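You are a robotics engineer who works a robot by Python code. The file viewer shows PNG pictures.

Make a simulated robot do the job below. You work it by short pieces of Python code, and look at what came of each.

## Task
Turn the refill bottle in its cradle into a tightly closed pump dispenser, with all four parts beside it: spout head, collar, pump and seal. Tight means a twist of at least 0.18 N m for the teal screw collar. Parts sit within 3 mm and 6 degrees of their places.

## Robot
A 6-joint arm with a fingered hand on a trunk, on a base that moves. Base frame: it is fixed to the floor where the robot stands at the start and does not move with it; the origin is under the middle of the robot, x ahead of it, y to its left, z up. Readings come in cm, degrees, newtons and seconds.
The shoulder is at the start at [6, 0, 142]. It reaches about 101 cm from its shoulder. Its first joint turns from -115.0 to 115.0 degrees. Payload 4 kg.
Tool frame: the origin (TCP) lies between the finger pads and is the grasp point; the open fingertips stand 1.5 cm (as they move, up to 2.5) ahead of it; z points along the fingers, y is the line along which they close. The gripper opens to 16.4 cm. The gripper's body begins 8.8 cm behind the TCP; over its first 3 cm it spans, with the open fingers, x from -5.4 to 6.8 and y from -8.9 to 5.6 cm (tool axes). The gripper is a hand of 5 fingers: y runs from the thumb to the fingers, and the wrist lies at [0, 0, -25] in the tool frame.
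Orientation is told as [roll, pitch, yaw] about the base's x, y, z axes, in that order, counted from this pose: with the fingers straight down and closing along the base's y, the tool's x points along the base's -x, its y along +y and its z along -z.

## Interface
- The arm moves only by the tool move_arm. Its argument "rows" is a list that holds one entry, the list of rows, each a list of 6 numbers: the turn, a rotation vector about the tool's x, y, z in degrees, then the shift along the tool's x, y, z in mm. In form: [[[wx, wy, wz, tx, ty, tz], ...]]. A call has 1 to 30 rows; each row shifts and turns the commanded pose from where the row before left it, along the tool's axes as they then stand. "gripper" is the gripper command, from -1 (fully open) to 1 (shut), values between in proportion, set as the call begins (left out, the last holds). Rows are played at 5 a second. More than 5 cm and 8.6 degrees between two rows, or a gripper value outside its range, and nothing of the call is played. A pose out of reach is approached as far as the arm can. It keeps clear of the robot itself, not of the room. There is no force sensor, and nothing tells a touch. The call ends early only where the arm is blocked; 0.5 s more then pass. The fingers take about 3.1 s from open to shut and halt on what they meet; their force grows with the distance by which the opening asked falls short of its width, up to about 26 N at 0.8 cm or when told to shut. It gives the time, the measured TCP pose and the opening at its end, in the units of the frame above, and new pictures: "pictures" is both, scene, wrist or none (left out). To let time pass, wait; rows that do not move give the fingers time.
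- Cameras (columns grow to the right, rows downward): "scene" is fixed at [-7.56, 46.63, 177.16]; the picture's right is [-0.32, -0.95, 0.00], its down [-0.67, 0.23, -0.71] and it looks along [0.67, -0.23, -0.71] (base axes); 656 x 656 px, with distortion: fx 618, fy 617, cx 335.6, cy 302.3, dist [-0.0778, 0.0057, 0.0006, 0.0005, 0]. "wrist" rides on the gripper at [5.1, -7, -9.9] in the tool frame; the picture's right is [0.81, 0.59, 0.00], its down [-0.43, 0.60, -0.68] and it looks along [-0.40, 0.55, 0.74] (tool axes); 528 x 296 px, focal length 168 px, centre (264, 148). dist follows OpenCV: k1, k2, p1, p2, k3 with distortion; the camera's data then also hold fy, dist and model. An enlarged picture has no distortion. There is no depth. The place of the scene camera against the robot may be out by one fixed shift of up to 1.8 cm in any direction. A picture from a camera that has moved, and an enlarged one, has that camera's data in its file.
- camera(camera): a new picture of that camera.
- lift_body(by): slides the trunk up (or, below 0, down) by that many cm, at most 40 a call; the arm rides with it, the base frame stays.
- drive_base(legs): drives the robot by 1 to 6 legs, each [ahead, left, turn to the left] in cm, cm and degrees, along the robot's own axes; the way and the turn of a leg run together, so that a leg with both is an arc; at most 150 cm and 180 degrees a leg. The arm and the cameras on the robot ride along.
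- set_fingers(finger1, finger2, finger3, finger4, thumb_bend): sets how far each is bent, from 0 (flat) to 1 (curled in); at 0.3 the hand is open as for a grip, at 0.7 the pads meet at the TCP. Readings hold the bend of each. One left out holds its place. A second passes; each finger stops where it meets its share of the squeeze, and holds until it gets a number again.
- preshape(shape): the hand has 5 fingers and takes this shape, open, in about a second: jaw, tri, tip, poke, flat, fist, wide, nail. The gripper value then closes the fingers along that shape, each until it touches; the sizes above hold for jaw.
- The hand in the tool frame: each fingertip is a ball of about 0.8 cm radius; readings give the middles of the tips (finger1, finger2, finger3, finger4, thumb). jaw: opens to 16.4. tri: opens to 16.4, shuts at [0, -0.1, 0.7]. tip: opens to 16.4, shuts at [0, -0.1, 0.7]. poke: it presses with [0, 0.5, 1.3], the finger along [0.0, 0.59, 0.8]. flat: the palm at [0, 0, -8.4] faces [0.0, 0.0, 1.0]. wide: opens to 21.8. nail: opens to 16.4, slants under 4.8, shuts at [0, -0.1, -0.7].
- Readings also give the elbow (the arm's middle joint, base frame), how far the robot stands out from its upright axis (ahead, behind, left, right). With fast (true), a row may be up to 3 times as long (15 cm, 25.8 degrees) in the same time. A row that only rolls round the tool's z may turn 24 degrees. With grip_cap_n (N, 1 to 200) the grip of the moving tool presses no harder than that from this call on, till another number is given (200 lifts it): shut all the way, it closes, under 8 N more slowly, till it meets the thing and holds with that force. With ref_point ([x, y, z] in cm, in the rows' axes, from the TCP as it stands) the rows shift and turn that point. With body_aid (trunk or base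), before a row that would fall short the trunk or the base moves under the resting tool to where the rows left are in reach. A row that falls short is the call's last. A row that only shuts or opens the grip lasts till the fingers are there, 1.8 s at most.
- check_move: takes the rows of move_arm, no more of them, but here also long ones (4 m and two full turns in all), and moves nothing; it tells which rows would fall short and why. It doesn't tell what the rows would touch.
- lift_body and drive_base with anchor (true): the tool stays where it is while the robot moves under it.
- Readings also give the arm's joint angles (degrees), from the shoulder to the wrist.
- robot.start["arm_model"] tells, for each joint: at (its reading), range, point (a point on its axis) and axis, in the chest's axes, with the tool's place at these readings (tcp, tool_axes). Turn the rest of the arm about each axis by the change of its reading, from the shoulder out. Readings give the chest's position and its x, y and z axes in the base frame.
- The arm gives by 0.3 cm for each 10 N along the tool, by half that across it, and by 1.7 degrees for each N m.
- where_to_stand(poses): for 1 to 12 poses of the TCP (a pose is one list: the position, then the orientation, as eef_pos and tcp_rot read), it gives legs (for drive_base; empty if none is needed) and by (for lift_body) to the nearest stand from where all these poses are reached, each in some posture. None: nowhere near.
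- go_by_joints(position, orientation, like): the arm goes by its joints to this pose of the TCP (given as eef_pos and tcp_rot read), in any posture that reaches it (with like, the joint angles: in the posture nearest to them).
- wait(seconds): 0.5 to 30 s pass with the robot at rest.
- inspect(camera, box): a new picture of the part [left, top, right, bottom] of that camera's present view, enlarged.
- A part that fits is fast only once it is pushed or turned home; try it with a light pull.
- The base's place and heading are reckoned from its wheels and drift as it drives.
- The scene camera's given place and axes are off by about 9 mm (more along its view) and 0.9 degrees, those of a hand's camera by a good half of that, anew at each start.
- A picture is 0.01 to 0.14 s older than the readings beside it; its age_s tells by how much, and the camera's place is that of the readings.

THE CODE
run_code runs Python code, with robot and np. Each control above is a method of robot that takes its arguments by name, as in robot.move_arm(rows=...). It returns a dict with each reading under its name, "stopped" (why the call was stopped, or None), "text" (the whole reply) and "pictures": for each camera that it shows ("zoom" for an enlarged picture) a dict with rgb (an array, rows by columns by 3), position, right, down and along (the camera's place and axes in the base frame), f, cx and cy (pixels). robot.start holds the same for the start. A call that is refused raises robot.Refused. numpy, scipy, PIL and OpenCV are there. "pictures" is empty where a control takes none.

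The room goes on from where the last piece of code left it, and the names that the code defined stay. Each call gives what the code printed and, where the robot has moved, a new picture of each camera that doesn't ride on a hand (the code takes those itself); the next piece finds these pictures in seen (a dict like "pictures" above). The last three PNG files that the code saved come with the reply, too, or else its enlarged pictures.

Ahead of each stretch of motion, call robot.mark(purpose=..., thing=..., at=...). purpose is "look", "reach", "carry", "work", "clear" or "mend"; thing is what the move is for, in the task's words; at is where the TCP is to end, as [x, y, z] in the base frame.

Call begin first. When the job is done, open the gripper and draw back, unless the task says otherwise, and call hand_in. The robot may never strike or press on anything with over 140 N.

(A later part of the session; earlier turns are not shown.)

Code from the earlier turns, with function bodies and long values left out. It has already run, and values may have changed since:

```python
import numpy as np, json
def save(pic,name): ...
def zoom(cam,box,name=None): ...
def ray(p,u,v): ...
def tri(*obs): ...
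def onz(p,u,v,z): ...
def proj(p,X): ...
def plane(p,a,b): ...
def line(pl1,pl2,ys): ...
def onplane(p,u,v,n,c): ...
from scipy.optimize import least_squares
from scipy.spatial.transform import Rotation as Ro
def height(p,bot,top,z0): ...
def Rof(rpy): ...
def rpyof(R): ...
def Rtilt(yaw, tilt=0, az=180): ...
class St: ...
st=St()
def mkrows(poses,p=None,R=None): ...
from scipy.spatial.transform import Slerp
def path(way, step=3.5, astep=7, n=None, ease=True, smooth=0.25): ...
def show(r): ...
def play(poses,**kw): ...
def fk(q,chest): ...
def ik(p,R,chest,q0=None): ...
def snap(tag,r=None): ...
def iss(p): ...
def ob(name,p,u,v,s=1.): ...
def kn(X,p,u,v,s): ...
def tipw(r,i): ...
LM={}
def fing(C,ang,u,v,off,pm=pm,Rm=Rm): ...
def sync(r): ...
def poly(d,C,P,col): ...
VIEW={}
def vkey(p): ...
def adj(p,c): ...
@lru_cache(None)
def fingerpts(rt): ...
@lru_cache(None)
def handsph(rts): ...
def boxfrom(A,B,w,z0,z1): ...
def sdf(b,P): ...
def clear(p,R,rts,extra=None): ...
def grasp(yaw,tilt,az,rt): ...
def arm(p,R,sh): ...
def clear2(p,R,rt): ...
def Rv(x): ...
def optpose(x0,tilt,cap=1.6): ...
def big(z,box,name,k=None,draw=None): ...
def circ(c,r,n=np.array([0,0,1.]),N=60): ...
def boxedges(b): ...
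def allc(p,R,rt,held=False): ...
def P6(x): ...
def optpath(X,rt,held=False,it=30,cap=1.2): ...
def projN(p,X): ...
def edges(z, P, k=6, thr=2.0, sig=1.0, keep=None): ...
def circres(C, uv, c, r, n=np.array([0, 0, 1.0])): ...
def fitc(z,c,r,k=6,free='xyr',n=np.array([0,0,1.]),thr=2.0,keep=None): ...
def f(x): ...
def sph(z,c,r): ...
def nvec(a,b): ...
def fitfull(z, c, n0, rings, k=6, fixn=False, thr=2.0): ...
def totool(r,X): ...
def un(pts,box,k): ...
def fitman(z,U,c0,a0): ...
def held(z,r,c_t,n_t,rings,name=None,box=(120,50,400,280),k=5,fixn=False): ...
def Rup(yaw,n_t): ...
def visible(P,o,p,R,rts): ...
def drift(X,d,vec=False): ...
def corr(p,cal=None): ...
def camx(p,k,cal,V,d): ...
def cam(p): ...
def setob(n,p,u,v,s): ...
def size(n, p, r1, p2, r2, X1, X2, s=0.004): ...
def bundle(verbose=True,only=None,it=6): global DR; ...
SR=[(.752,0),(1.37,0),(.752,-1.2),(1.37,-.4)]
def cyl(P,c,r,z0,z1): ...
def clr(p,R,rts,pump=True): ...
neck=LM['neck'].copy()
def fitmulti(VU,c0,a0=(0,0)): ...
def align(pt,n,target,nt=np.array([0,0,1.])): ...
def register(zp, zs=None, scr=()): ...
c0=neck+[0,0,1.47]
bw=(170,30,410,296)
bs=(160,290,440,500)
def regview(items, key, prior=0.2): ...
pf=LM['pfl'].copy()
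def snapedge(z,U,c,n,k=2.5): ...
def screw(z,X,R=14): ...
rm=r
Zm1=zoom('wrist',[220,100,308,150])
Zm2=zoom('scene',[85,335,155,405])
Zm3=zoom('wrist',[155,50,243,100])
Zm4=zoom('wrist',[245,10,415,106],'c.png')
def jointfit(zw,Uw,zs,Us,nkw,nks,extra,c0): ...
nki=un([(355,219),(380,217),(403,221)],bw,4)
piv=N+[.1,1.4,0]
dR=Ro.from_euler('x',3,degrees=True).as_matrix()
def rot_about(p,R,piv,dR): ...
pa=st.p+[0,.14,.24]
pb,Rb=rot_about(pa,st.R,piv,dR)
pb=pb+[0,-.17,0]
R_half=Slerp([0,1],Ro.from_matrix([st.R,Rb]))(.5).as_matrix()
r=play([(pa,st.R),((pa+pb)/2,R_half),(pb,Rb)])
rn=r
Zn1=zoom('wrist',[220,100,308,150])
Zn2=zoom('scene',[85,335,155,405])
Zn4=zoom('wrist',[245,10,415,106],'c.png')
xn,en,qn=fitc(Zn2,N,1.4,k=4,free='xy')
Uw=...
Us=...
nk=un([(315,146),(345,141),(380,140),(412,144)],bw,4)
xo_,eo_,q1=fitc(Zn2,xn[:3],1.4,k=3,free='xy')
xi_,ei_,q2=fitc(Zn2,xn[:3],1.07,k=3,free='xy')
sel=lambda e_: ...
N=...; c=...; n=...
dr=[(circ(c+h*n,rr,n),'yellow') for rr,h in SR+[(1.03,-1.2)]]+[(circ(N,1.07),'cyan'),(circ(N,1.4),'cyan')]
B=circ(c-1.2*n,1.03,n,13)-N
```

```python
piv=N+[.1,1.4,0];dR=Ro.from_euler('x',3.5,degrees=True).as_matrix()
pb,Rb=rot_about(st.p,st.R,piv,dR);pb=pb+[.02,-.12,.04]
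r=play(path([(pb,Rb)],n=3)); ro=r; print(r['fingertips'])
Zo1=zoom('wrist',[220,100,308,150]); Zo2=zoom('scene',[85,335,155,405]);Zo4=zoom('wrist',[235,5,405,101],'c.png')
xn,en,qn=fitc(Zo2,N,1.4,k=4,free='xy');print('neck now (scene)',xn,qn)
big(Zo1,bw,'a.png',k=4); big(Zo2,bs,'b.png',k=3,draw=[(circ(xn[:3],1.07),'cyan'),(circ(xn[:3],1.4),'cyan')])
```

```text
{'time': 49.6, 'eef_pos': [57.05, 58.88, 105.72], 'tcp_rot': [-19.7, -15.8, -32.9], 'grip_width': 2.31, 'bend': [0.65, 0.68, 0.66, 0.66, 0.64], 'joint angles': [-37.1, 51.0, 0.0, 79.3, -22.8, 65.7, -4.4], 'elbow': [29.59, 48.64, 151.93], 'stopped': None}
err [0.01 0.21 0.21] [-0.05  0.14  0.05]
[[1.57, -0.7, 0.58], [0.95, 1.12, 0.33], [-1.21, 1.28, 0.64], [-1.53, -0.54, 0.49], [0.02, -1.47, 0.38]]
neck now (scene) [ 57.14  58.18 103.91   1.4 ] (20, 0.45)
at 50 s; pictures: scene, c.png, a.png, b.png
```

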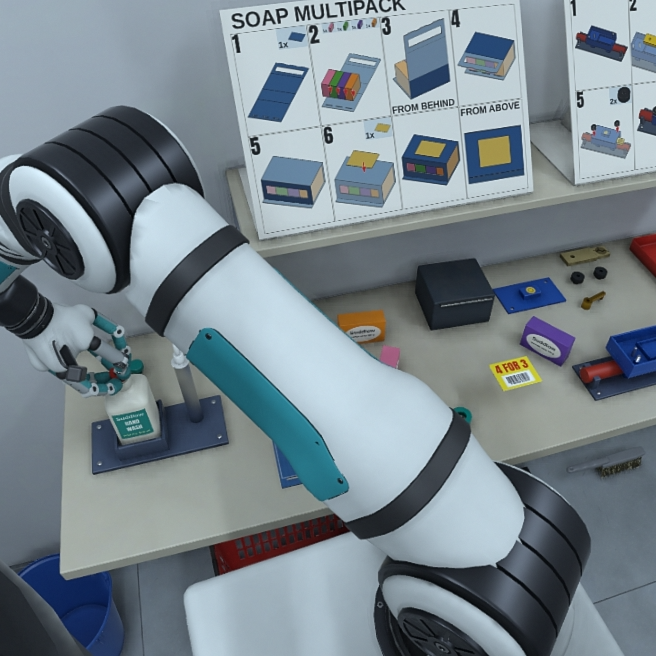

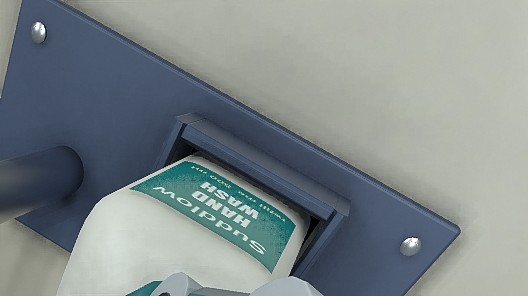

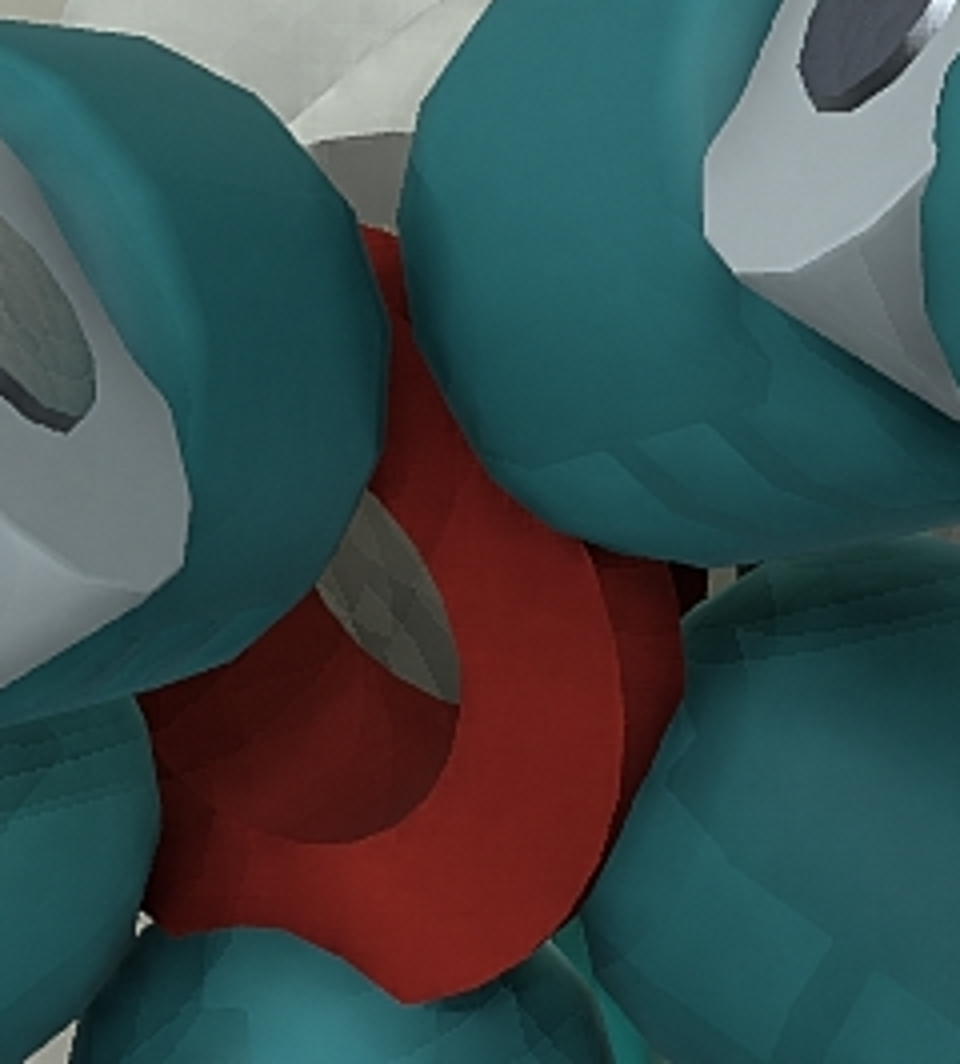

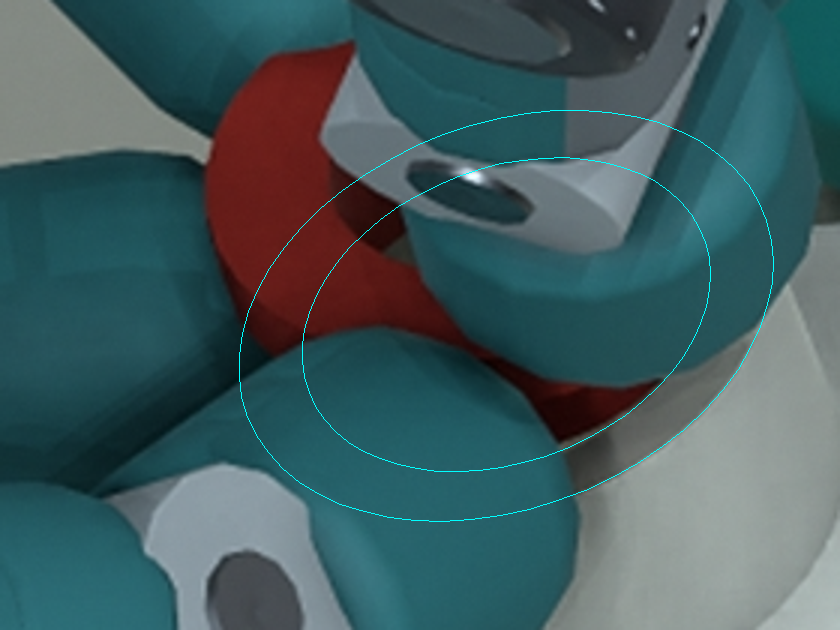

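```python
Uw=[(un([(367,489),(395,518),(422,556),(445,606),(457,655),(461,708),(453,758),(431,800),(392,830),(335,843),(275,836)],bw,4),.752,0),
(un([(586,542),(608,600),(621,665),(625,735),(620,800),(602,862),(574,912),(538,948),(483,981),(420,1002),(145,912),(168,933)],bw,4),1.37,0),
(un([(318,586),(343,624),(380,660),(420,688),(457,703)],bw,4),.752,-1.2),(un([(669,565),(679,615),(684,670),(362,226),(395,236)],bw,4),1.37,-.4),(un([(706,572),(706,596)],bw,4),1.03,-1.2)]
Us=[(un([(272,57),(236,98),(214,142),(204,190),(212,240),(235,283),(270,316),(305,335)],bs,3),1.37,0),(un([(410,263),(375,252),(345,228),(332,195)],bs,3),.752,0)]
nk=un([(310,145),(340,137),(375,132),(410,132)],bw,4)
nks=un([(580,490),(620,472),(660,445),(700,412),(735,370)],bs,3)
xo_,eo_,q1=fitc(Zo2,xn[:3],1.4,k=3,free='xy');sel=lambda e_:e_[(e_[:,0]>355)&(e_[:,1]>405)]
c,n,N=jointfit(Zo1,Uw,Zo2,Us,[(nk,1.4)],[(sel(eo_),1.4)],[(Zo4,np.array([38.5,33.]),LM['scr2'],None,1),(Zo4,np.array([410,246.5]),LM['scr3'],None,1)],c0)
B=circ(c-1.2*n,1.03,n,13)-N;print(np.c_[B,np.hypot(B[:,0],B[:,1])])
for i in range(5):
    t=tipw(ro,i)+VIEW[vkey(Zo1)][3:]-N;print(i,t,'dist to rim',cyl(t[None],[0,0],1.4,-2,0))
```

```text
c [ 57.14  58.03 105.12] tilt [-0.53 -8.82] neck [ 57.12  58.2  103.91] view [-0.01  0.05  0.02  0.19 -0.1   0.12] rms 0.43 bottom-neck [0.03 0.02 0.03]
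[-0.27 -0.22 -0.1   0.24  0.6   0.31 -0.34 -0.79 -0.42  0.12 -0.19 -0.19 -0.29  0.18  0.39 -0.08 -0.49 -0.7  -0.2   0.27 -0.33  0.12 -0.64  0.67  0.35  0.4
 -0.1  -0.32  0.29  0.47  0.41 -0.35 -0.83  0.76  0.42 -0.    0.09  0.37  0.02 -0.17 -0.7  -0.81 -0.35  1.21  0.26  0.05  1.08  0.29 -0.08 -0.36 -0.22  0.34
  0.15  0.25  0.21  0.17  0.1  -0.11  0.    0.1   0.05 -0.01 -0.08 -0.41 -0.09  0.8  -0.18 -0.1   0.38  0.17  0.96 -0.51  0.58]
[[-1.    0.02  0.02  1.  ]
 [-0.86 -0.49 -0.06  0.99]
 [-0.48 -0.86 -0.11  0.99]
 [ 0.03 -1.   -0.13  1.  ]
 [ 0.55 -0.86 -0.1   1.02]
 [ 0.92 -0.49 -0.04  1.05]
 [ 1.06  0.02  0.04  1.06]
 [ 0.92  0.53  0.12  1.06]
 [ 0.54  0.9   0.17  1.05]
 [ 0.03  1.03  0.19  1.03]
 [-0.49  0.9   0.16  1.02]
 [-0.86  0.53  0.1   1.01]
 [-1.    0.02  0.02  1.  ]]
0 [-1.54  0.63  1.2 ] dist to rim [1.23]
1 [0.03 1.76 1.01] dist to rim [1.07]
2 [1.88 0.62 1.26] dist to rim [1.39]
3 [ 1.06 -0.83  2.08] dist to rim [2.08]
4 [-0.74 -0.66  2.05] dist to rim [2.05]
at 50 s; pictures: none, as the robot has not moved
```

```python
r=play([(st.p+[-.01,-.02,-.1],st.R)])
r=play([(st.p,st.R)]*3,gripper=0.56); rp=r; print(r['fingertips'])
Zp1=zoom('wrist',[220,90,308,140],'a.png'); Zp2=zoom('scene',[85,335,155,405],'b.png')
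```

```text
{'time': 50.1, 'eef_pos': [57.02, 58.91, 105.66], 'tcp_rot': [-19.6, -15.8, -32.9], 'grip_width': 2.31, 'bend': [0.65, 0.69, 0.66, 0.66, 0.64], 'joint angles': [-37.1, 51.0, 0.0, 79.4, -22.8, 65.5, -4.4], 'elbow': [29.59, 48.64, 151.93], 'stopped': None}
err [-0.01  0.26  0.25] [0.03 0.09 0.08]
{'time': 52.0, 'eef_pos': [57.06, 58.81, 105.9], 'tcp_rot': [-19.7, -15.7, -33.0], 'grip_width': 3.58, 'bend': [0.61, 0.65, 0.61, 0.61, 0.61], 'joint angles': [-37.0, 51.0, 0.0, 79.1, -22.7, 65.8, -4.6], 'elbow': [29.59, 48.64, 151.93], 'stopped': None}
err [0.03 0.16 0.49] [ 0.    0.22 -0.05]
[[2.53, -0.85, 0.66], [1.31, 1.69, 0.25], [-1.63, 2.13, 0.69], [-2.46, -0.75, 0.63], [0.01, -2.55, 0.65]]
at 52 s; pictures: scene, a.png, b.png
```

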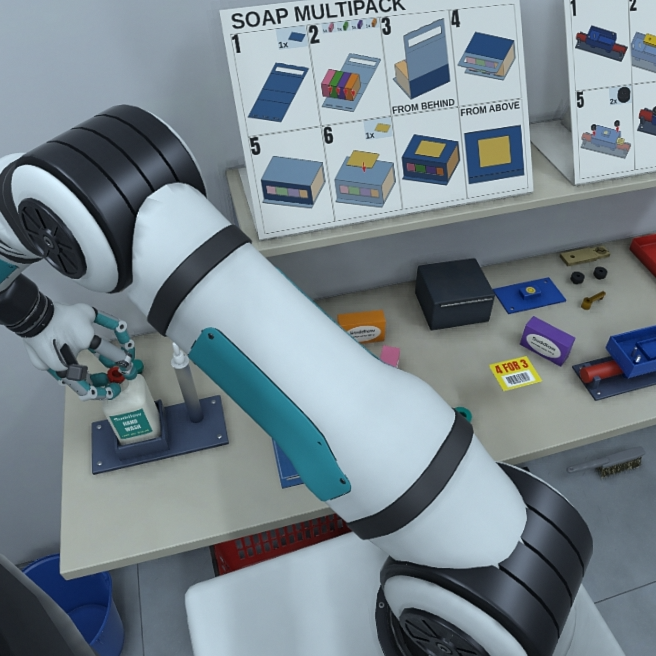

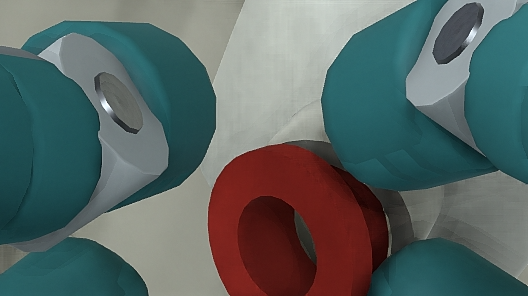

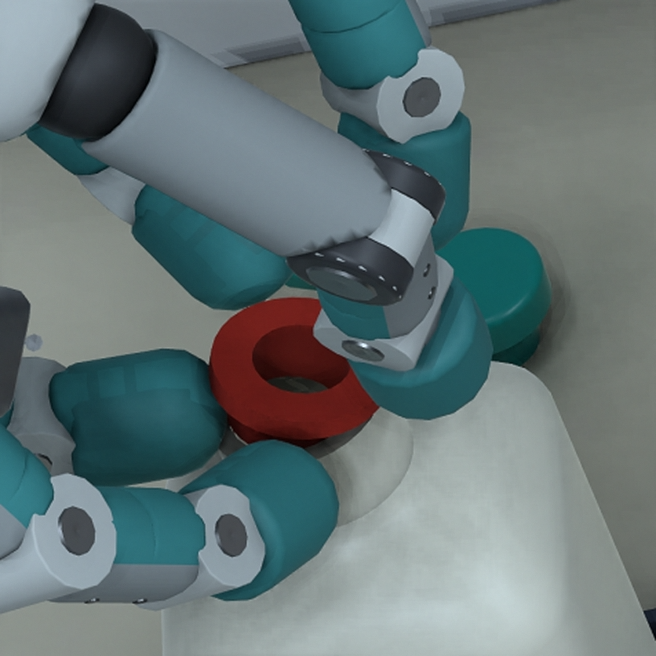

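```python
Zp3=zoom('wrist',[228,106,316,156]);Zp4=zoom('wrist',[235,5,405,101])
bw2=(120,20,440,296)
c0=np.array([57.1,58.2,104.9]);n0=nvec(0,-18)
uvc=proj(cam(Zp2),c0);print(uvc)
cs,ns,q_=fitfull(Zp2,onz(cam(Zp2),303,358,104.95),n0,[(.752,0),(1.37,0)],k=8);print(cs,ns,q_)
cw,nw_,q_=fitfull(Zp3,onz(cam(Zp3),229,157,104.95),n0,[(.752,0),(1.37,0)],k=8);print(cw,nw_,q_)
big(Zp3,bw2,'a.png',k=3,draw=[(circ(cw+h*nw_,rr,nw_),'yellow') for rr,h in SR+[(1.03,-1.2)]])
big(Zp2,(140,270,440,540),'b.png',k=3,draw=[(circ(cs+h*ns,rr,ns),'yellow') for rr,h in SR+[(1.03,-1.2)]])
Zp5=zoom('scene',[85,350,205,470],'c.png')
```

```text
[311.37 357.42]
[ 56.85  58.29 105.21] [ 0.02 -0.36  0.93] (108, 0.23)
[ 57.    58.42 104.85] [ 0.02 -0.36  0.93] (160, 0.18)
at 52 s; pictures: a.png, b.png, c.png
```

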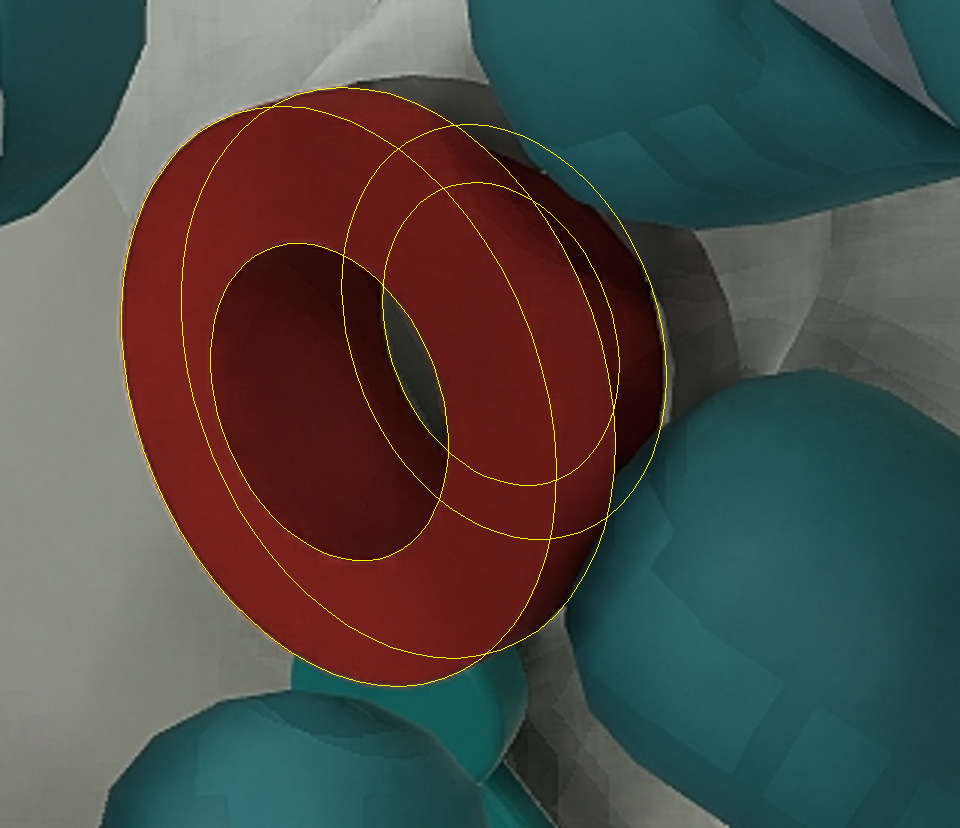

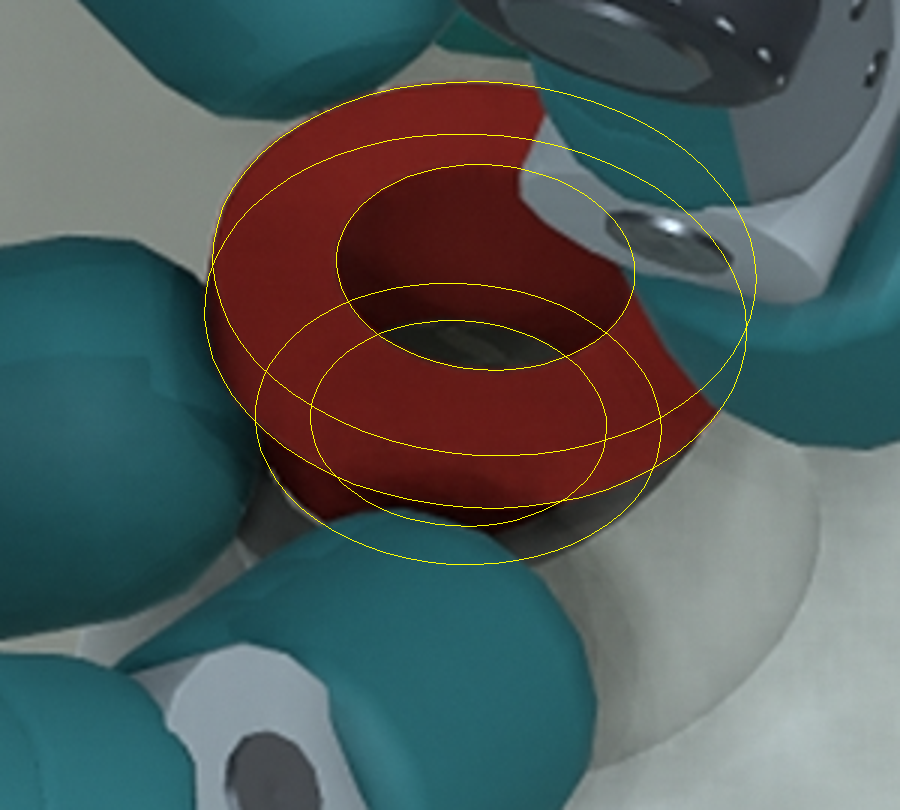

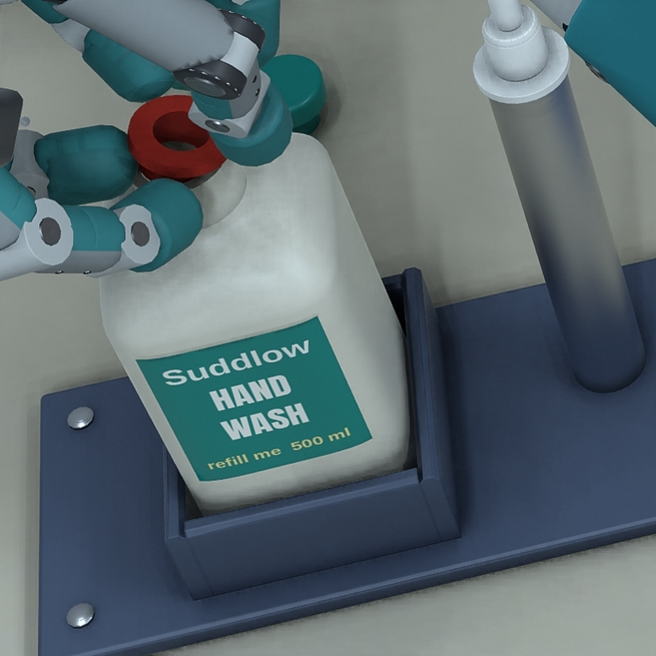

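```python
print(np.array([tipw(rp,i) for i in range(5)]))
robot.mark(purpose='clear',thing='seal',at=list(st.p+[0,.5,2.0]))
p0=st.p.copy()
r=play([(p0+[0,.05,.3],st.R),(p0+[0,.15,.65],st.R),(p0+[0,.3,1.05],st.R),(p0+[0,.45,1.5],st.R),(p0+[0,.5,2.0],st.R)]); rq=r; print(r['fingertips'])
Zq1=zoom('wrist',[228,90,316,140],'a.png'); Zq2=zoom('scene',[85,335,155,405],'b.png')
```

```text
[[ 54.54  59.23 104.89]
 [ 57.01  60.64 104.77]
 [ 59.65  59.24 105.02]
 [ 58.62  56.7  106.24]
 [ 55.57  56.65 106.14]]
{'time': 53.5, 'eef_pos': [57.0, 59.31, 107.48], 'tcp_rot': [-19.8, -15.9, -32.9], 'grip_width': 3.57, 'bend': [0.61, 0.61, 0.61, 0.61, 0.61], 'joint angles': [-37.4, 49.6, 0.0, 78.9, -22.5, 67.6, -4.9], 'elbow': [29.16, 48.77, 152.19], 'stopped': None}
err [-0.03  0.16  0.07] [-0.19  0.11  0.02]
[[2.53, -0.85, 0.66], [1.65, 2.17, 0.61], [-1.63, 2.13, 0.69], [-2.52, -0.82, 0.59], [0.01, -2.55, 0.65]]
at 53 s; pictures: scene, a.png, b.png
```

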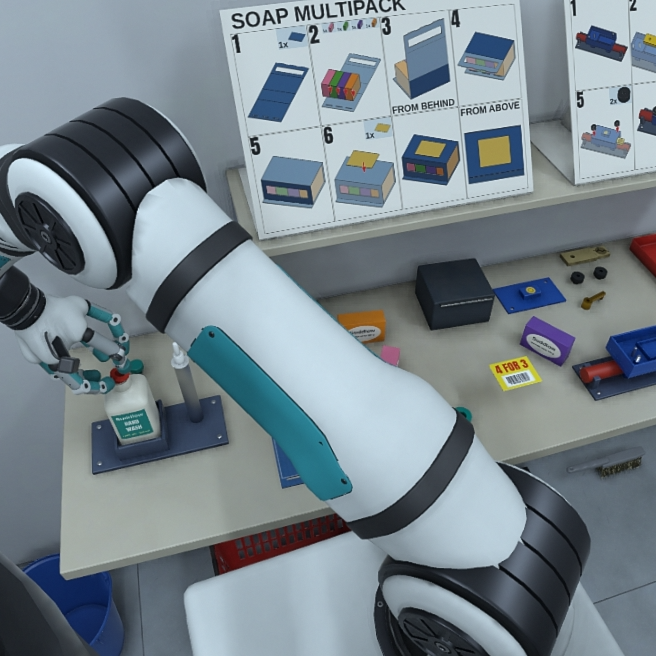

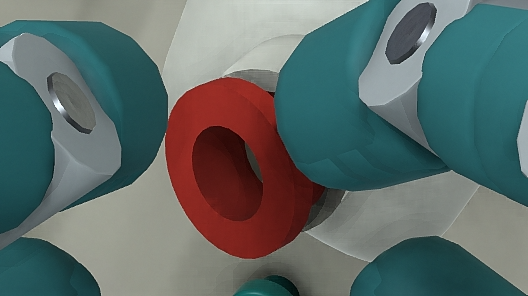

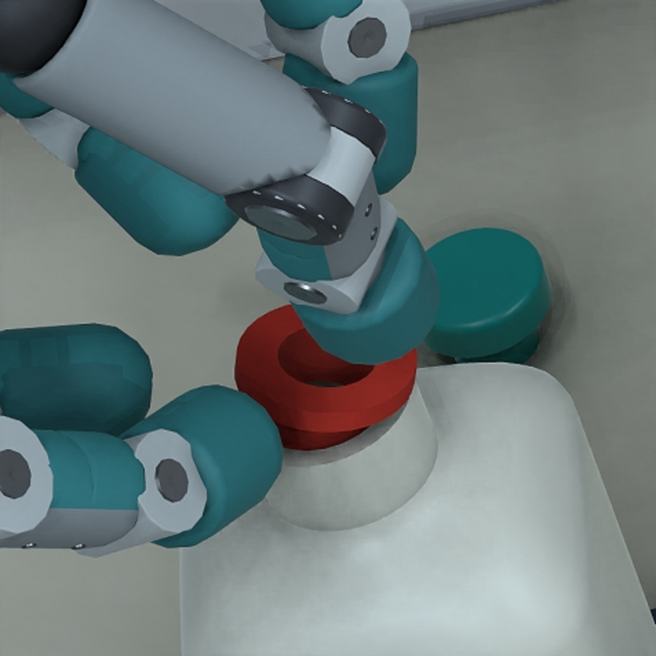

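```python
def fit2(views,c0,n0,rings,k=8):
    # joint automatic fit of one ringed part in several views
    x=np.r_[c0,np.degrees(np.arctan2(n0[0],n0[2])),np.degrees(np.arctan2(n0[1],n0[2]))];Cs=[cam(z) for z in views]
    for kk in (k,max(3,k/2),2.5):
        n=nvec(*x[3:]);UV=[[edges(z,circ(x[:3]+h*n,r_,n,90),kk,2) for r_,h in rings] for z in views]
        def f(y):
            n=nvec(*y[3:]);return np.concatenate([circres(C,uv,y[:3]+h*n,r_,n) for C,U in zip(Cs,UV) for uv,(r_,h) in zip(U,rings) if len(uv)])
        s=least_squares(f,x,loss='cauchy',f_scale=.5);x=s.x
    g=np.abs(s.fun)<1;print('c',x[:3],'tilt',x[3:],g.sum(),s.fun[g].std().round(2));return x[:3],nvec(*x[3:])
n0=nvec(-5,-15)
cs,ns,q_=fitfull(Zq2,onz(cam(Zq2),326,354,105),n0,[(.752,0),(1.37,0)],k=8);print(cs,ns,q_)
cw,nw_,q_=fitfull(Zq1,onz(cam(Zq1),227,173,105),n0,[(.752,0),(1.37,0)],k=8);print(cw,nw_,q_)
xn,en,qn=fitc(Zq2,neck,1.4,k=4,free='xy');print('neck now (scene)',xn,qn)
X,_=tri((cam(Zq2),*proj(cam(Zq2),cs)),(cam(Zq1),*proj(cam(Zq1),cw)));print(X,_)
big(Zq1,(140,20,400,280),'a.png',k=3,draw=[(circ(cw+h*nw_,rr,nw_),'yellow') for rr,h in SR+[(1.03,-1.2)]]+[(circ(xn[:3],1.07),'cyan'),(circ(xn[:3],1.4),'cyan')])
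big(Zq2,(200,280,460,540),'b.png',k=3,draw=[(circ(cs+h*ns,rr,ns),'yellow') for rr,h in SR+[(1.03,-1.2)]]+[(circ(xn[:3],1.07),'cyan'),(circ(xn[:3],1.4),'cyan')])
```

```text
[ 51.55  56.77 111.04] [ 0.07 -0.13  0.99] (59, 0.55)
[ 56.97  58.28 104.89] [-0.07 -0.26  0.96] (63, 0.48)
neck now (scene) [ 57.11  58.27 103.91   1.4 ] (33, 0.34)
[ 57.57  58.04 104.23] [0.16 0.16]
at 53 s; pictures: a.png, b.png
```

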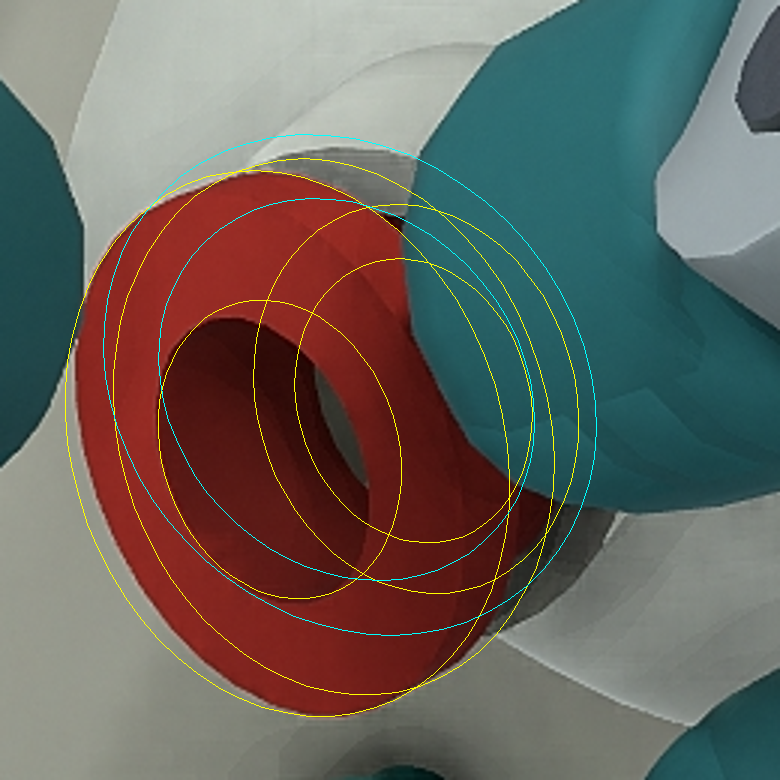

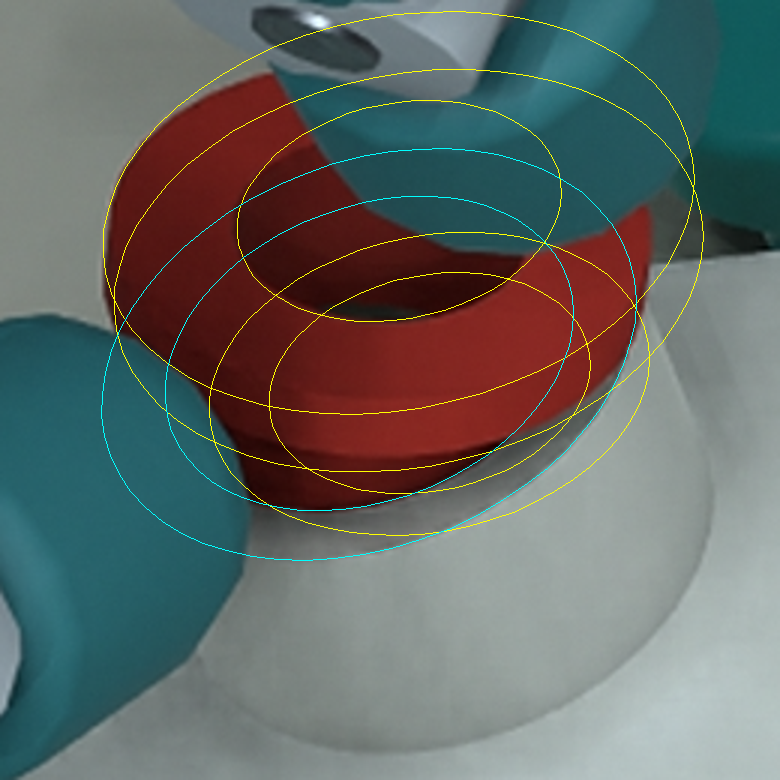

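```python
b1=(140,20,400,280);b2=(200,280,460,540)
Uw=[(un([(232,319),(190,332),(166,365),(157,420),(168,485),(200,550),(245,590),(295,603),(340,590),(364,550),(370,495),(360,440),(335,385),(300,345),(265,324)],b1,3),.752,0),
(un([(76,370),(85,450),(115,530),(165,615),(230,680),(300,713),(100,270)],b1,3),1.37,0),(un([(316,375),(325,420),(345,460),(367,487)],b1,3),.752,-1.2),
(un([(260,171),(310,178),(360,203),(400,232),(517,520),(510,580),(485,635)],b1,3),1.37,-.4)]
Us=[(un([(270,73),(200,98),(140,148),(110,210),(330,398),(430,393),(650,230)],b2,3),1.37,0),(un([(315,140),(260,175),(237,225),(260,280),(320,312),(400,319),(480,300)],b2,3),.752,0),(un([(250,440),(340,456),(430,449),(520,422),(590,372)],b2,3),1.37,-.4)]
nk=un([(275,158),(320,149),(365,148),(410,156),(612,512),(595,555),(555,600),(505,630)],b1,3)
nks=un([(260,553),(340,558),(420,544),(500,505),(570,448),(620,375)],b2,3);nksi=un([(260,504),(330,510),(410,494),(480,462)],b2,3)
c,n,N=jointfit(Zq1,Uw,Zq2,Us,[(nk,1.4)],[(nks,1.4),(nksi,1.07)],[],np.array([57.1,58.1,104.9]))
B=circ(c-1.2*n,1.03,n,13)-N;print(np.c_[B,np.hypot(B[:,0],B[:,1])]);F=circ(c-.4*n,1.37,n,13)-N;print(F[F[:,2].argmin()],F[F[:,2].argmax()])
dr=[(circ(c+h*n,rr,n),'yellow') for rr,h in SR+[(1.03,-1.2)]]+[(circ(N,1.07),'cyan'),(circ(N,1.4),'cyan')]
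big(Zq1,b1,'a.png',k=3,draw=dr); big(Zq2,b2,'b.png',k=3,draw=dr)
```

```text
c [ 57.19  57.99 104.77] tilt [  6.5  -18.93] neck [ 57.11  58.25 103.91] view [-0.03  0.02  0.    0.   -0.19  0.06] rms 0.86 bottom-neck [-0.05  0.13 -0.27]
[ 0.21 -0.14 -0.2  -0.1  -0.54 -1.51 -1.09  0.12 -0.53  0.13  0.29 -0.05 -0.7  -0.8  -0.55  0.02  0.18  1.22  0.73 -0.11 -0.51  0.75  0.4  -0.22 -0.19  0.04
 -0.85 -0.45  0.31 -0.06  0.85 -0.12 -0.52  0.52 -0.16  0.49  0.08 -0.84  1.26 -0.07 -0.81  1.04  1.72  0.1  -0.03  0.44 -0.52 -1.58 -0.73  1.2   2.59  4.47
  0.33  0.39 -0.13 -0.31  1.75 -0.06 -0.05 -0.1   0.46 -0.25 -0.87 -0.24  0.31  0.76 -0.8  -0.22  0.14 -0.11 -0.28  0.13  0.02  0.01 -0.94  0.28]
[[-1.07  0.13 -0.15  1.08]
 [-0.96 -0.36 -0.33  1.02]
 [-0.6  -0.71 -0.49  0.93]
 [-0.09 -0.85 -0.6   0.85]
 [ 0.43 -0.71 -0.61  0.83]
 [ 0.82 -0.36 -0.53  0.89]
 [ 0.97  0.13 -0.38  0.98]
 [ 0.85  0.62 -0.2   1.05]
 [ 0.49  0.97 -0.04  1.09]
 [-0.01  1.1   0.06  1.1 ]
 [-0.53  0.97  0.08  1.11]
 [-0.92  0.62 -0.    1.11]
 [-1.07  0.13 -0.15  1.08]]
[ 0.67 -1.25  0.03] [-0.6   0.99  0.94]
at 53 s; pictures: a.png, b.png
```

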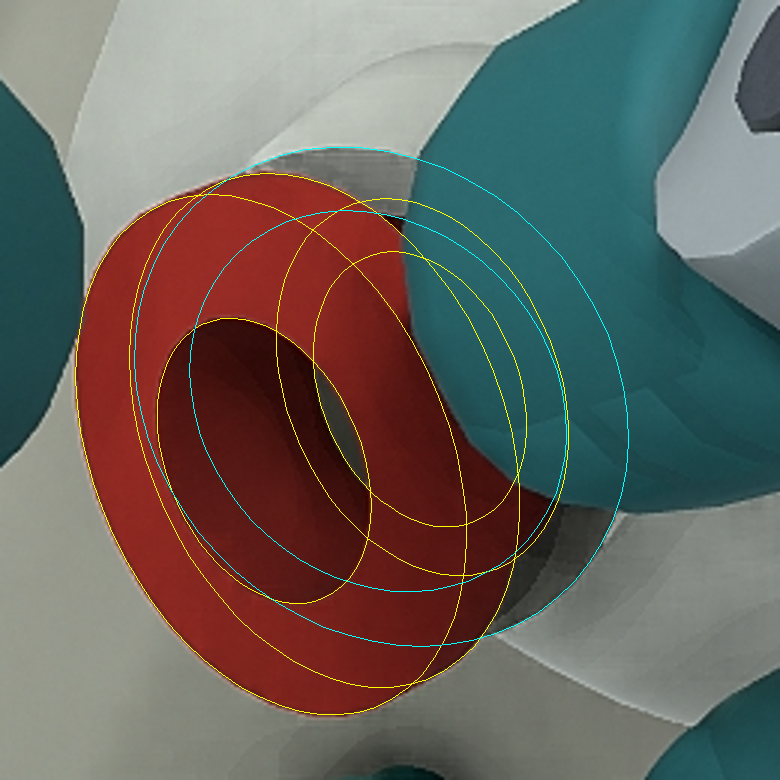

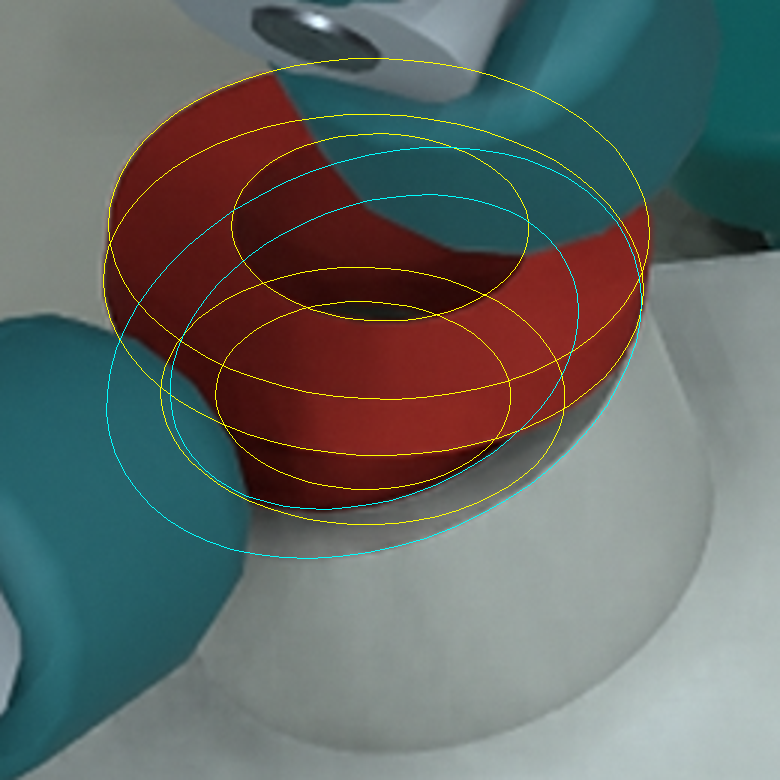

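```python
f2=tipw(rq,1)+VIEW[vkey(Zq1)][3:];print(f2)
off=st.p-f2;tgt=np.array([N[0]-.32,N[1]+.78,0])
robot.mark(purpose='work',thing='seal',at=list(tgt+[0,0,105.0]+off))
pts=[f2+[-.05,-.5,.55],f2+[-.15,-1.3,.8],tgt+[0,.15,106.5],tgt+[0,0,106.2],tgt+[0,0,105.85],tgt+[0,.03,105.5],tgt+[0,.1,105.2],tgt+[0,.15,104.95]]
for q in pts:
    S=handsph((2.6,)*5);P=S[:,:3]@st.R.T+q+off+[-.03,0,.1];d=(cyl(P,N,1.4,100,104.3)-S[:,3]);print(q,d[[9,19,29,39,49]],clr(q+off,st.R,2.6)[[0,2]])
r=play([(q+off,st.R) for q in pts]); rr_=r; print(r['fingertips'])
Zr1=zoom('wrist',[228,100,316,150],'a.png'); Zr2=zoom('scene',[85,335,155,405],'b.png')
```

```text
[ 56.97  61.33 105.83]
[ 56.92  60.83 106.38] [2.2  1.48 2.25 3.33 3.29] [5.07 3.31]
[ 56.82  60.03 106.63] [2.41 1.48 2.41 3.74 3.75] [4.32 3.56]
[ 56.79  59.18 106.5 ] [2.37 1.34 2.32 3.94 3.98] [3.46 3.44]
[ 56.79  59.03 106.2 ] [2.13 1.04 2.05 3.75 3.8 ] [3.26 3.14]
[ 56.79  59.03 105.85] [1.83 0.69 1.73 3.45 3.52] [3.22 2.79]
[ 56.79  59.06 105.5 ] [1.55 0.34 1.4  3.15 3.23] [3.15 2.44]
[ 56.79  59.13 105.2 ] [1.31 0.04 1.13 2.87 2.96] [3.17 2.14]
[ 56.79  59.18 104.95] [ 1.13 -0.21  0.9   2.65  2.75] [3.18 1.89]
{'time': 55.6, 'eef_pos': [56.87, 57.19, 106.76], 'tcp_rot': [-19.6, -15.8, -33.0], 'grip_width': 3.54, 'bend': [0.61, 0.63, 0.61, 0.61, 0.61], 'joint angles': [-36.0, 48.3, 0.0, 82.7, -23.3, 64.7, -5.0], 'elbow': [29.3, 48.02, 153.0], 'stopped': None}
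err [0.02 0.19 0.22] [ 0.03  0.09 -0.02]
[[2.53, -0.85, 0.66], [1.37, 1.92, 0.61], [-1.63, 2.13, 0.69], [-2.52, -0.82, 0.59], [0.01, -2.55, 0.65]]
at 56 s; pictures: scene, a.png, b.png
```

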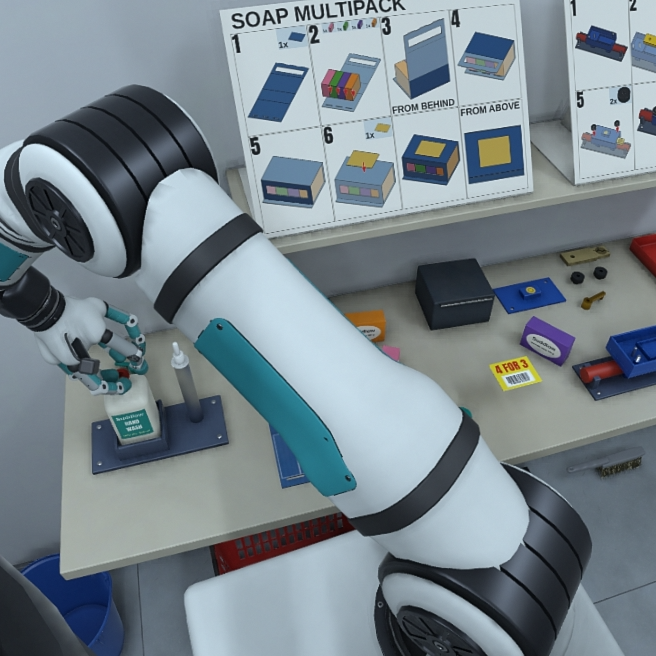

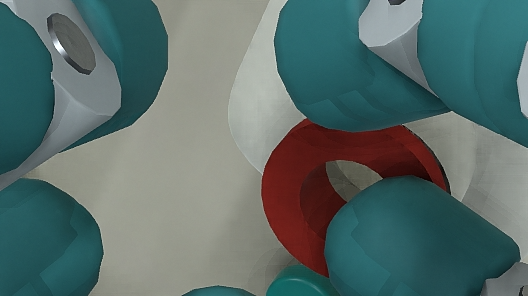

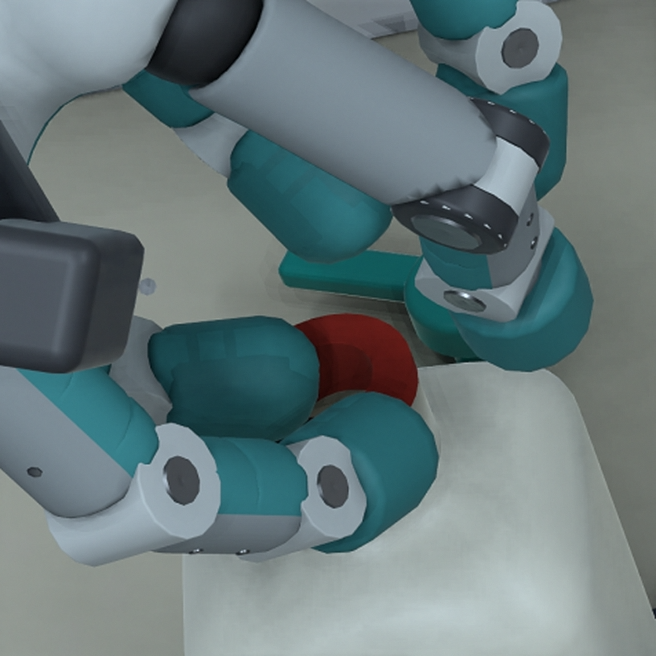

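```python
up=np.array([0,0,1.])
cw,nw_,q_=fitfull(Zr1,onz(cam(Zr1),348,205,104.31),up,[(.752,0),(1.37,0)],k=8);print(cw,nw_,q_)
xs,es,qs=fitc(Zr2,N+[0,0,.4],1.37,k=5,free='xy');print(xs,qs)
big(Zr1,(240,90,480,296),'a.png',k=3,draw=[(circ(cw+h*nw_,rr,nw_),'yellow') for rr,h in SR])
big(Zr2,(220,280,480,540),'b.png',k=3,draw=[(circ(N+[0,0,.4+h],rr),'yellow') for rr,h in SR[:2]]+[(circ(N,1.4),'cyan')])
```

```text
[ 56.9   58.23 104.29] [-0.01  0.    1.  ] (99, 0.24)
[ 57.1   58.15 104.31   1.37] (29, 0.2)
at 56 s; pictures: a.png, b.png
```

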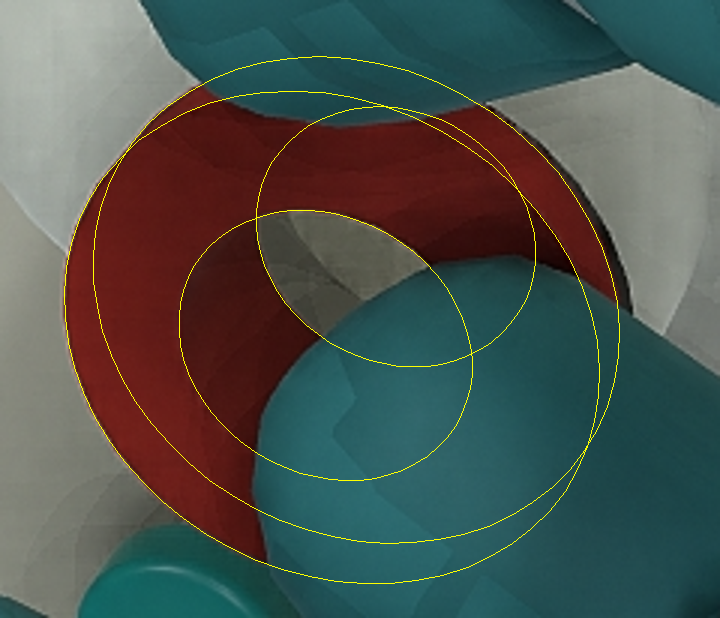

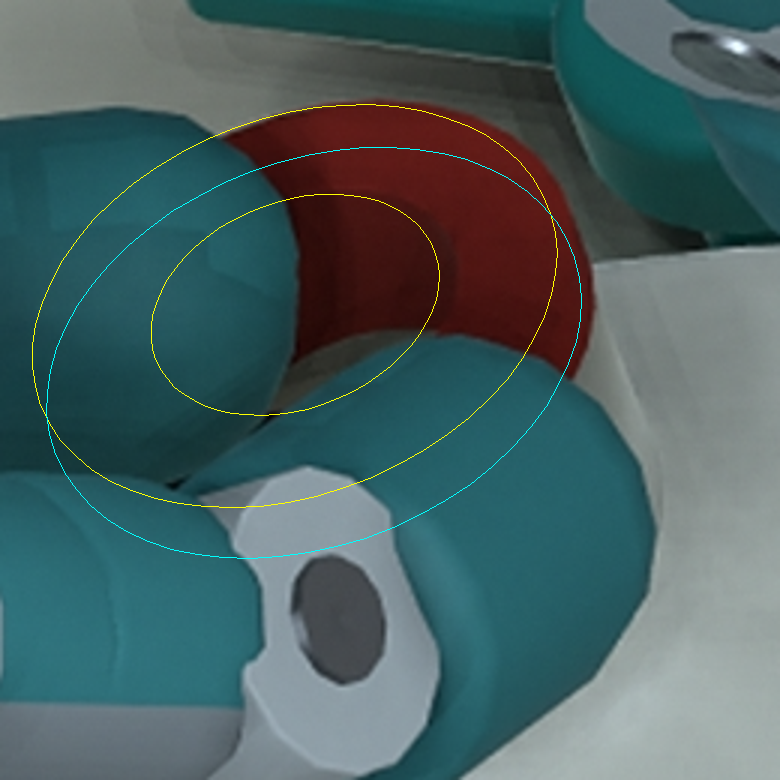

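```python
YP=6;Rp=Rtilt(YP);pp=np.array([pf[0],pf[1],105.42])
robot.mark(purpose='reach',thing='pump',at=list(pp))
sl=Slerp([0,1],Ro.from_matrix([st.R,Rp]))
way=[(st.p+[0,0,2.2],st.R),([57.2,54,111],sl(.5).as_matrix()),(pp+[0,.3,5.3],Rp),(pp+[0,0,2.2],Rp)]
ps=path(way,step=1.6,astep=5.5,smooth=.15);print(len(ps))
def stemclr(p,R,rt):
    S=handsph((rt,)*5);P=S[:,:3]@R.T+p;return round(float(np.minimum(cyl(P,pf,.4,100,107.5),np.minimum(cyl(P,pf,.8,100,105.3),cyl(P,pf,1.35,88,103.62))-0).__sub__(S[:,3]).min()),2)
print([stemclr(p,R,2.6) for p,R in ps],np.array([clr(p,R,2.6) for p,R in ps]).min(0))
r=play(ps); rs=r
e=snap('s'); save(e['w'],'a.png')
Zs1=zoom('wrist',[220,90,308,140],'b.png'); Zs2=zoom('scene',[90,320,210,440],'c.png')
```

```text
16
[4.37, 4.48, 4.46, 4.26, 3.83, 3.43, 3.16, 2.83, 2.35, 2.11, 2.01, 2.12, 1.96, 1.53, 1.32, 1.38] [ 0.3   1.04  2.74  4.79  7.15 16.46 17.06 43.66]
{'time': 59.3, 'eef_pos': [57.8, 49.64, 107.56], 'tcp_rot': [-0.1, 0.3, 6.2], 'grip_width': 3.54, 'bend': [0.61, 0.61, 0.61, 0.61, 0.61], 'joint angles': [-19.5, 35.8, 0.0, 99.6, 0.0, 44.7, -76.3], 'elbow': [28.28, 38.83, 158.94], 'stopped': None}
err [ 0.11  0.42 -0.06] [-0.13  0.29  0.2 ]
at 59 s; pictures: scene, a.png, b.png, c.png
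```

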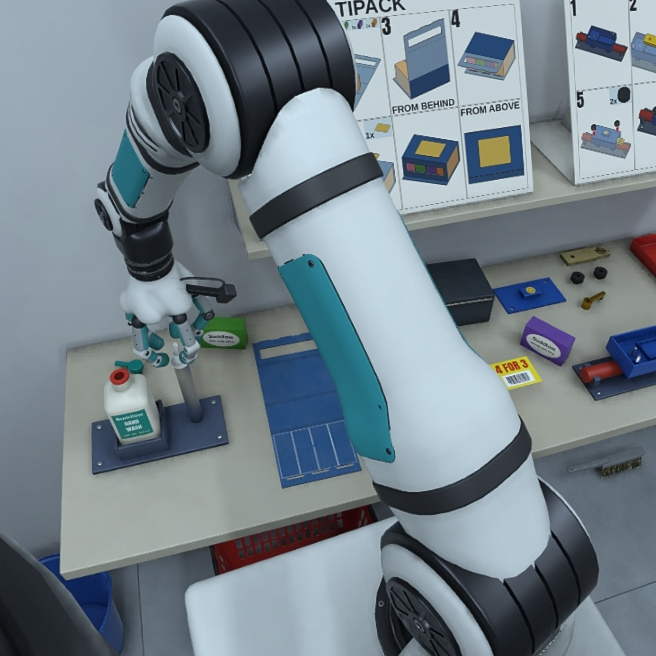

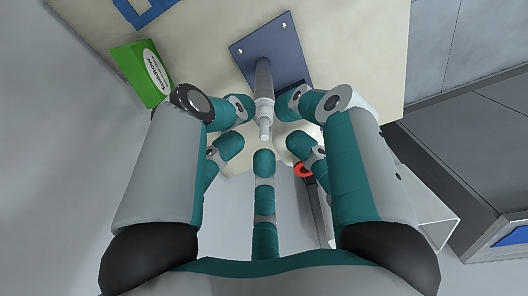

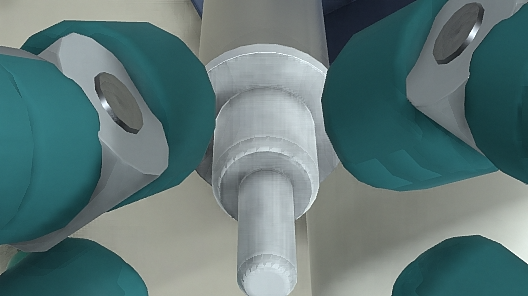

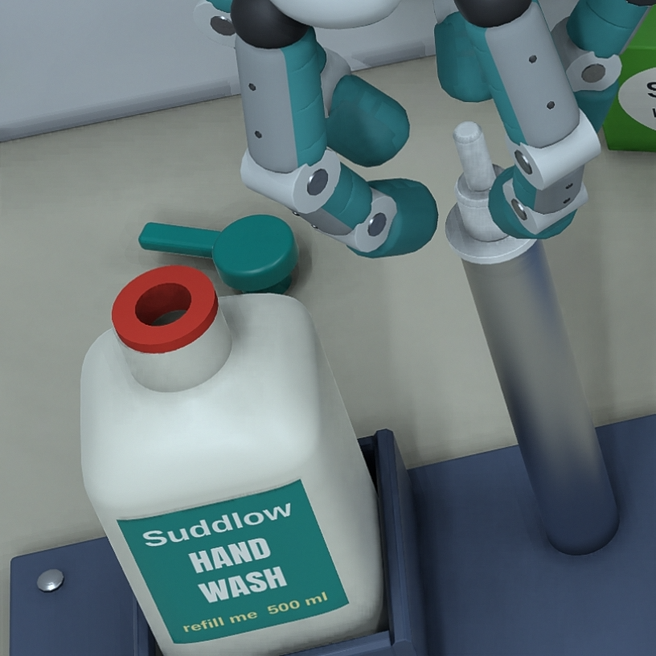

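```python
Zs3=zoom('wrist',[220,100,308,150]);Zs4=zoom('wrist',[215,5,315,75],'c.png');Zs5=zoom('wrist',[270,140,358,190],'b.png');Zs6=zoom('scene',[95,345,155,405])
xs,es,qs=fitc(Zs6,N+[0,0,.4],1.37,k=5);xs2,es,qs2=fitc(Zs6,xs[:3],.752,k=5);print(xs,qs,xs2,qs2)
print(fitfull(Zs6,xs[:3],up,[(.752,0),(1.37,0)],k=3))
c=onz(cam(Zs3),266,58,103.62);print(c)
cp,np_,q_=fitfull(Zs3,c,up,[(1.35,0),(.8,0),(.4,1.7),(1.35,-.25)],k=6,fixn=True);print(cp,np_,q_,'tip',onz(cam(Zs3),267,223,107.5))
print(proj(cam(Zs4),LM['scr1']),proj(cam(Zs4),LM['scr2']))
big(Zs1,(170,20,370,296),'a.png',k=3,draw=[(circ(cp,1.35),'red'),(circ(cp,.8),'red'),(circ(cp+[0,0,1.7],.4),'red'),(circ(cp+[0,0,3.88],.25),'red'),(circ(cp+[0,0,1.4],.8),'blue')])
```

```text
[ 57.1   58.21 104.31   1.37] (87, 0.19) [ 57.1   58.21 104.31   0.75] (90, 0.14)
(array([ 56.95,  58.18, 104.48]), array([ 0., -0.,  1.]), (177, 0.17))
[ 57.42  49.09 103.62]
[ 57.46  49.13 103.48] [ 0. -0.  1.] (77, 0.49) tip [ 57.53  49.24 107.5 ]
[153.23 197.81] [339.82  87.29]
at 59 s; pictures: c.png, b.png, a.png
```

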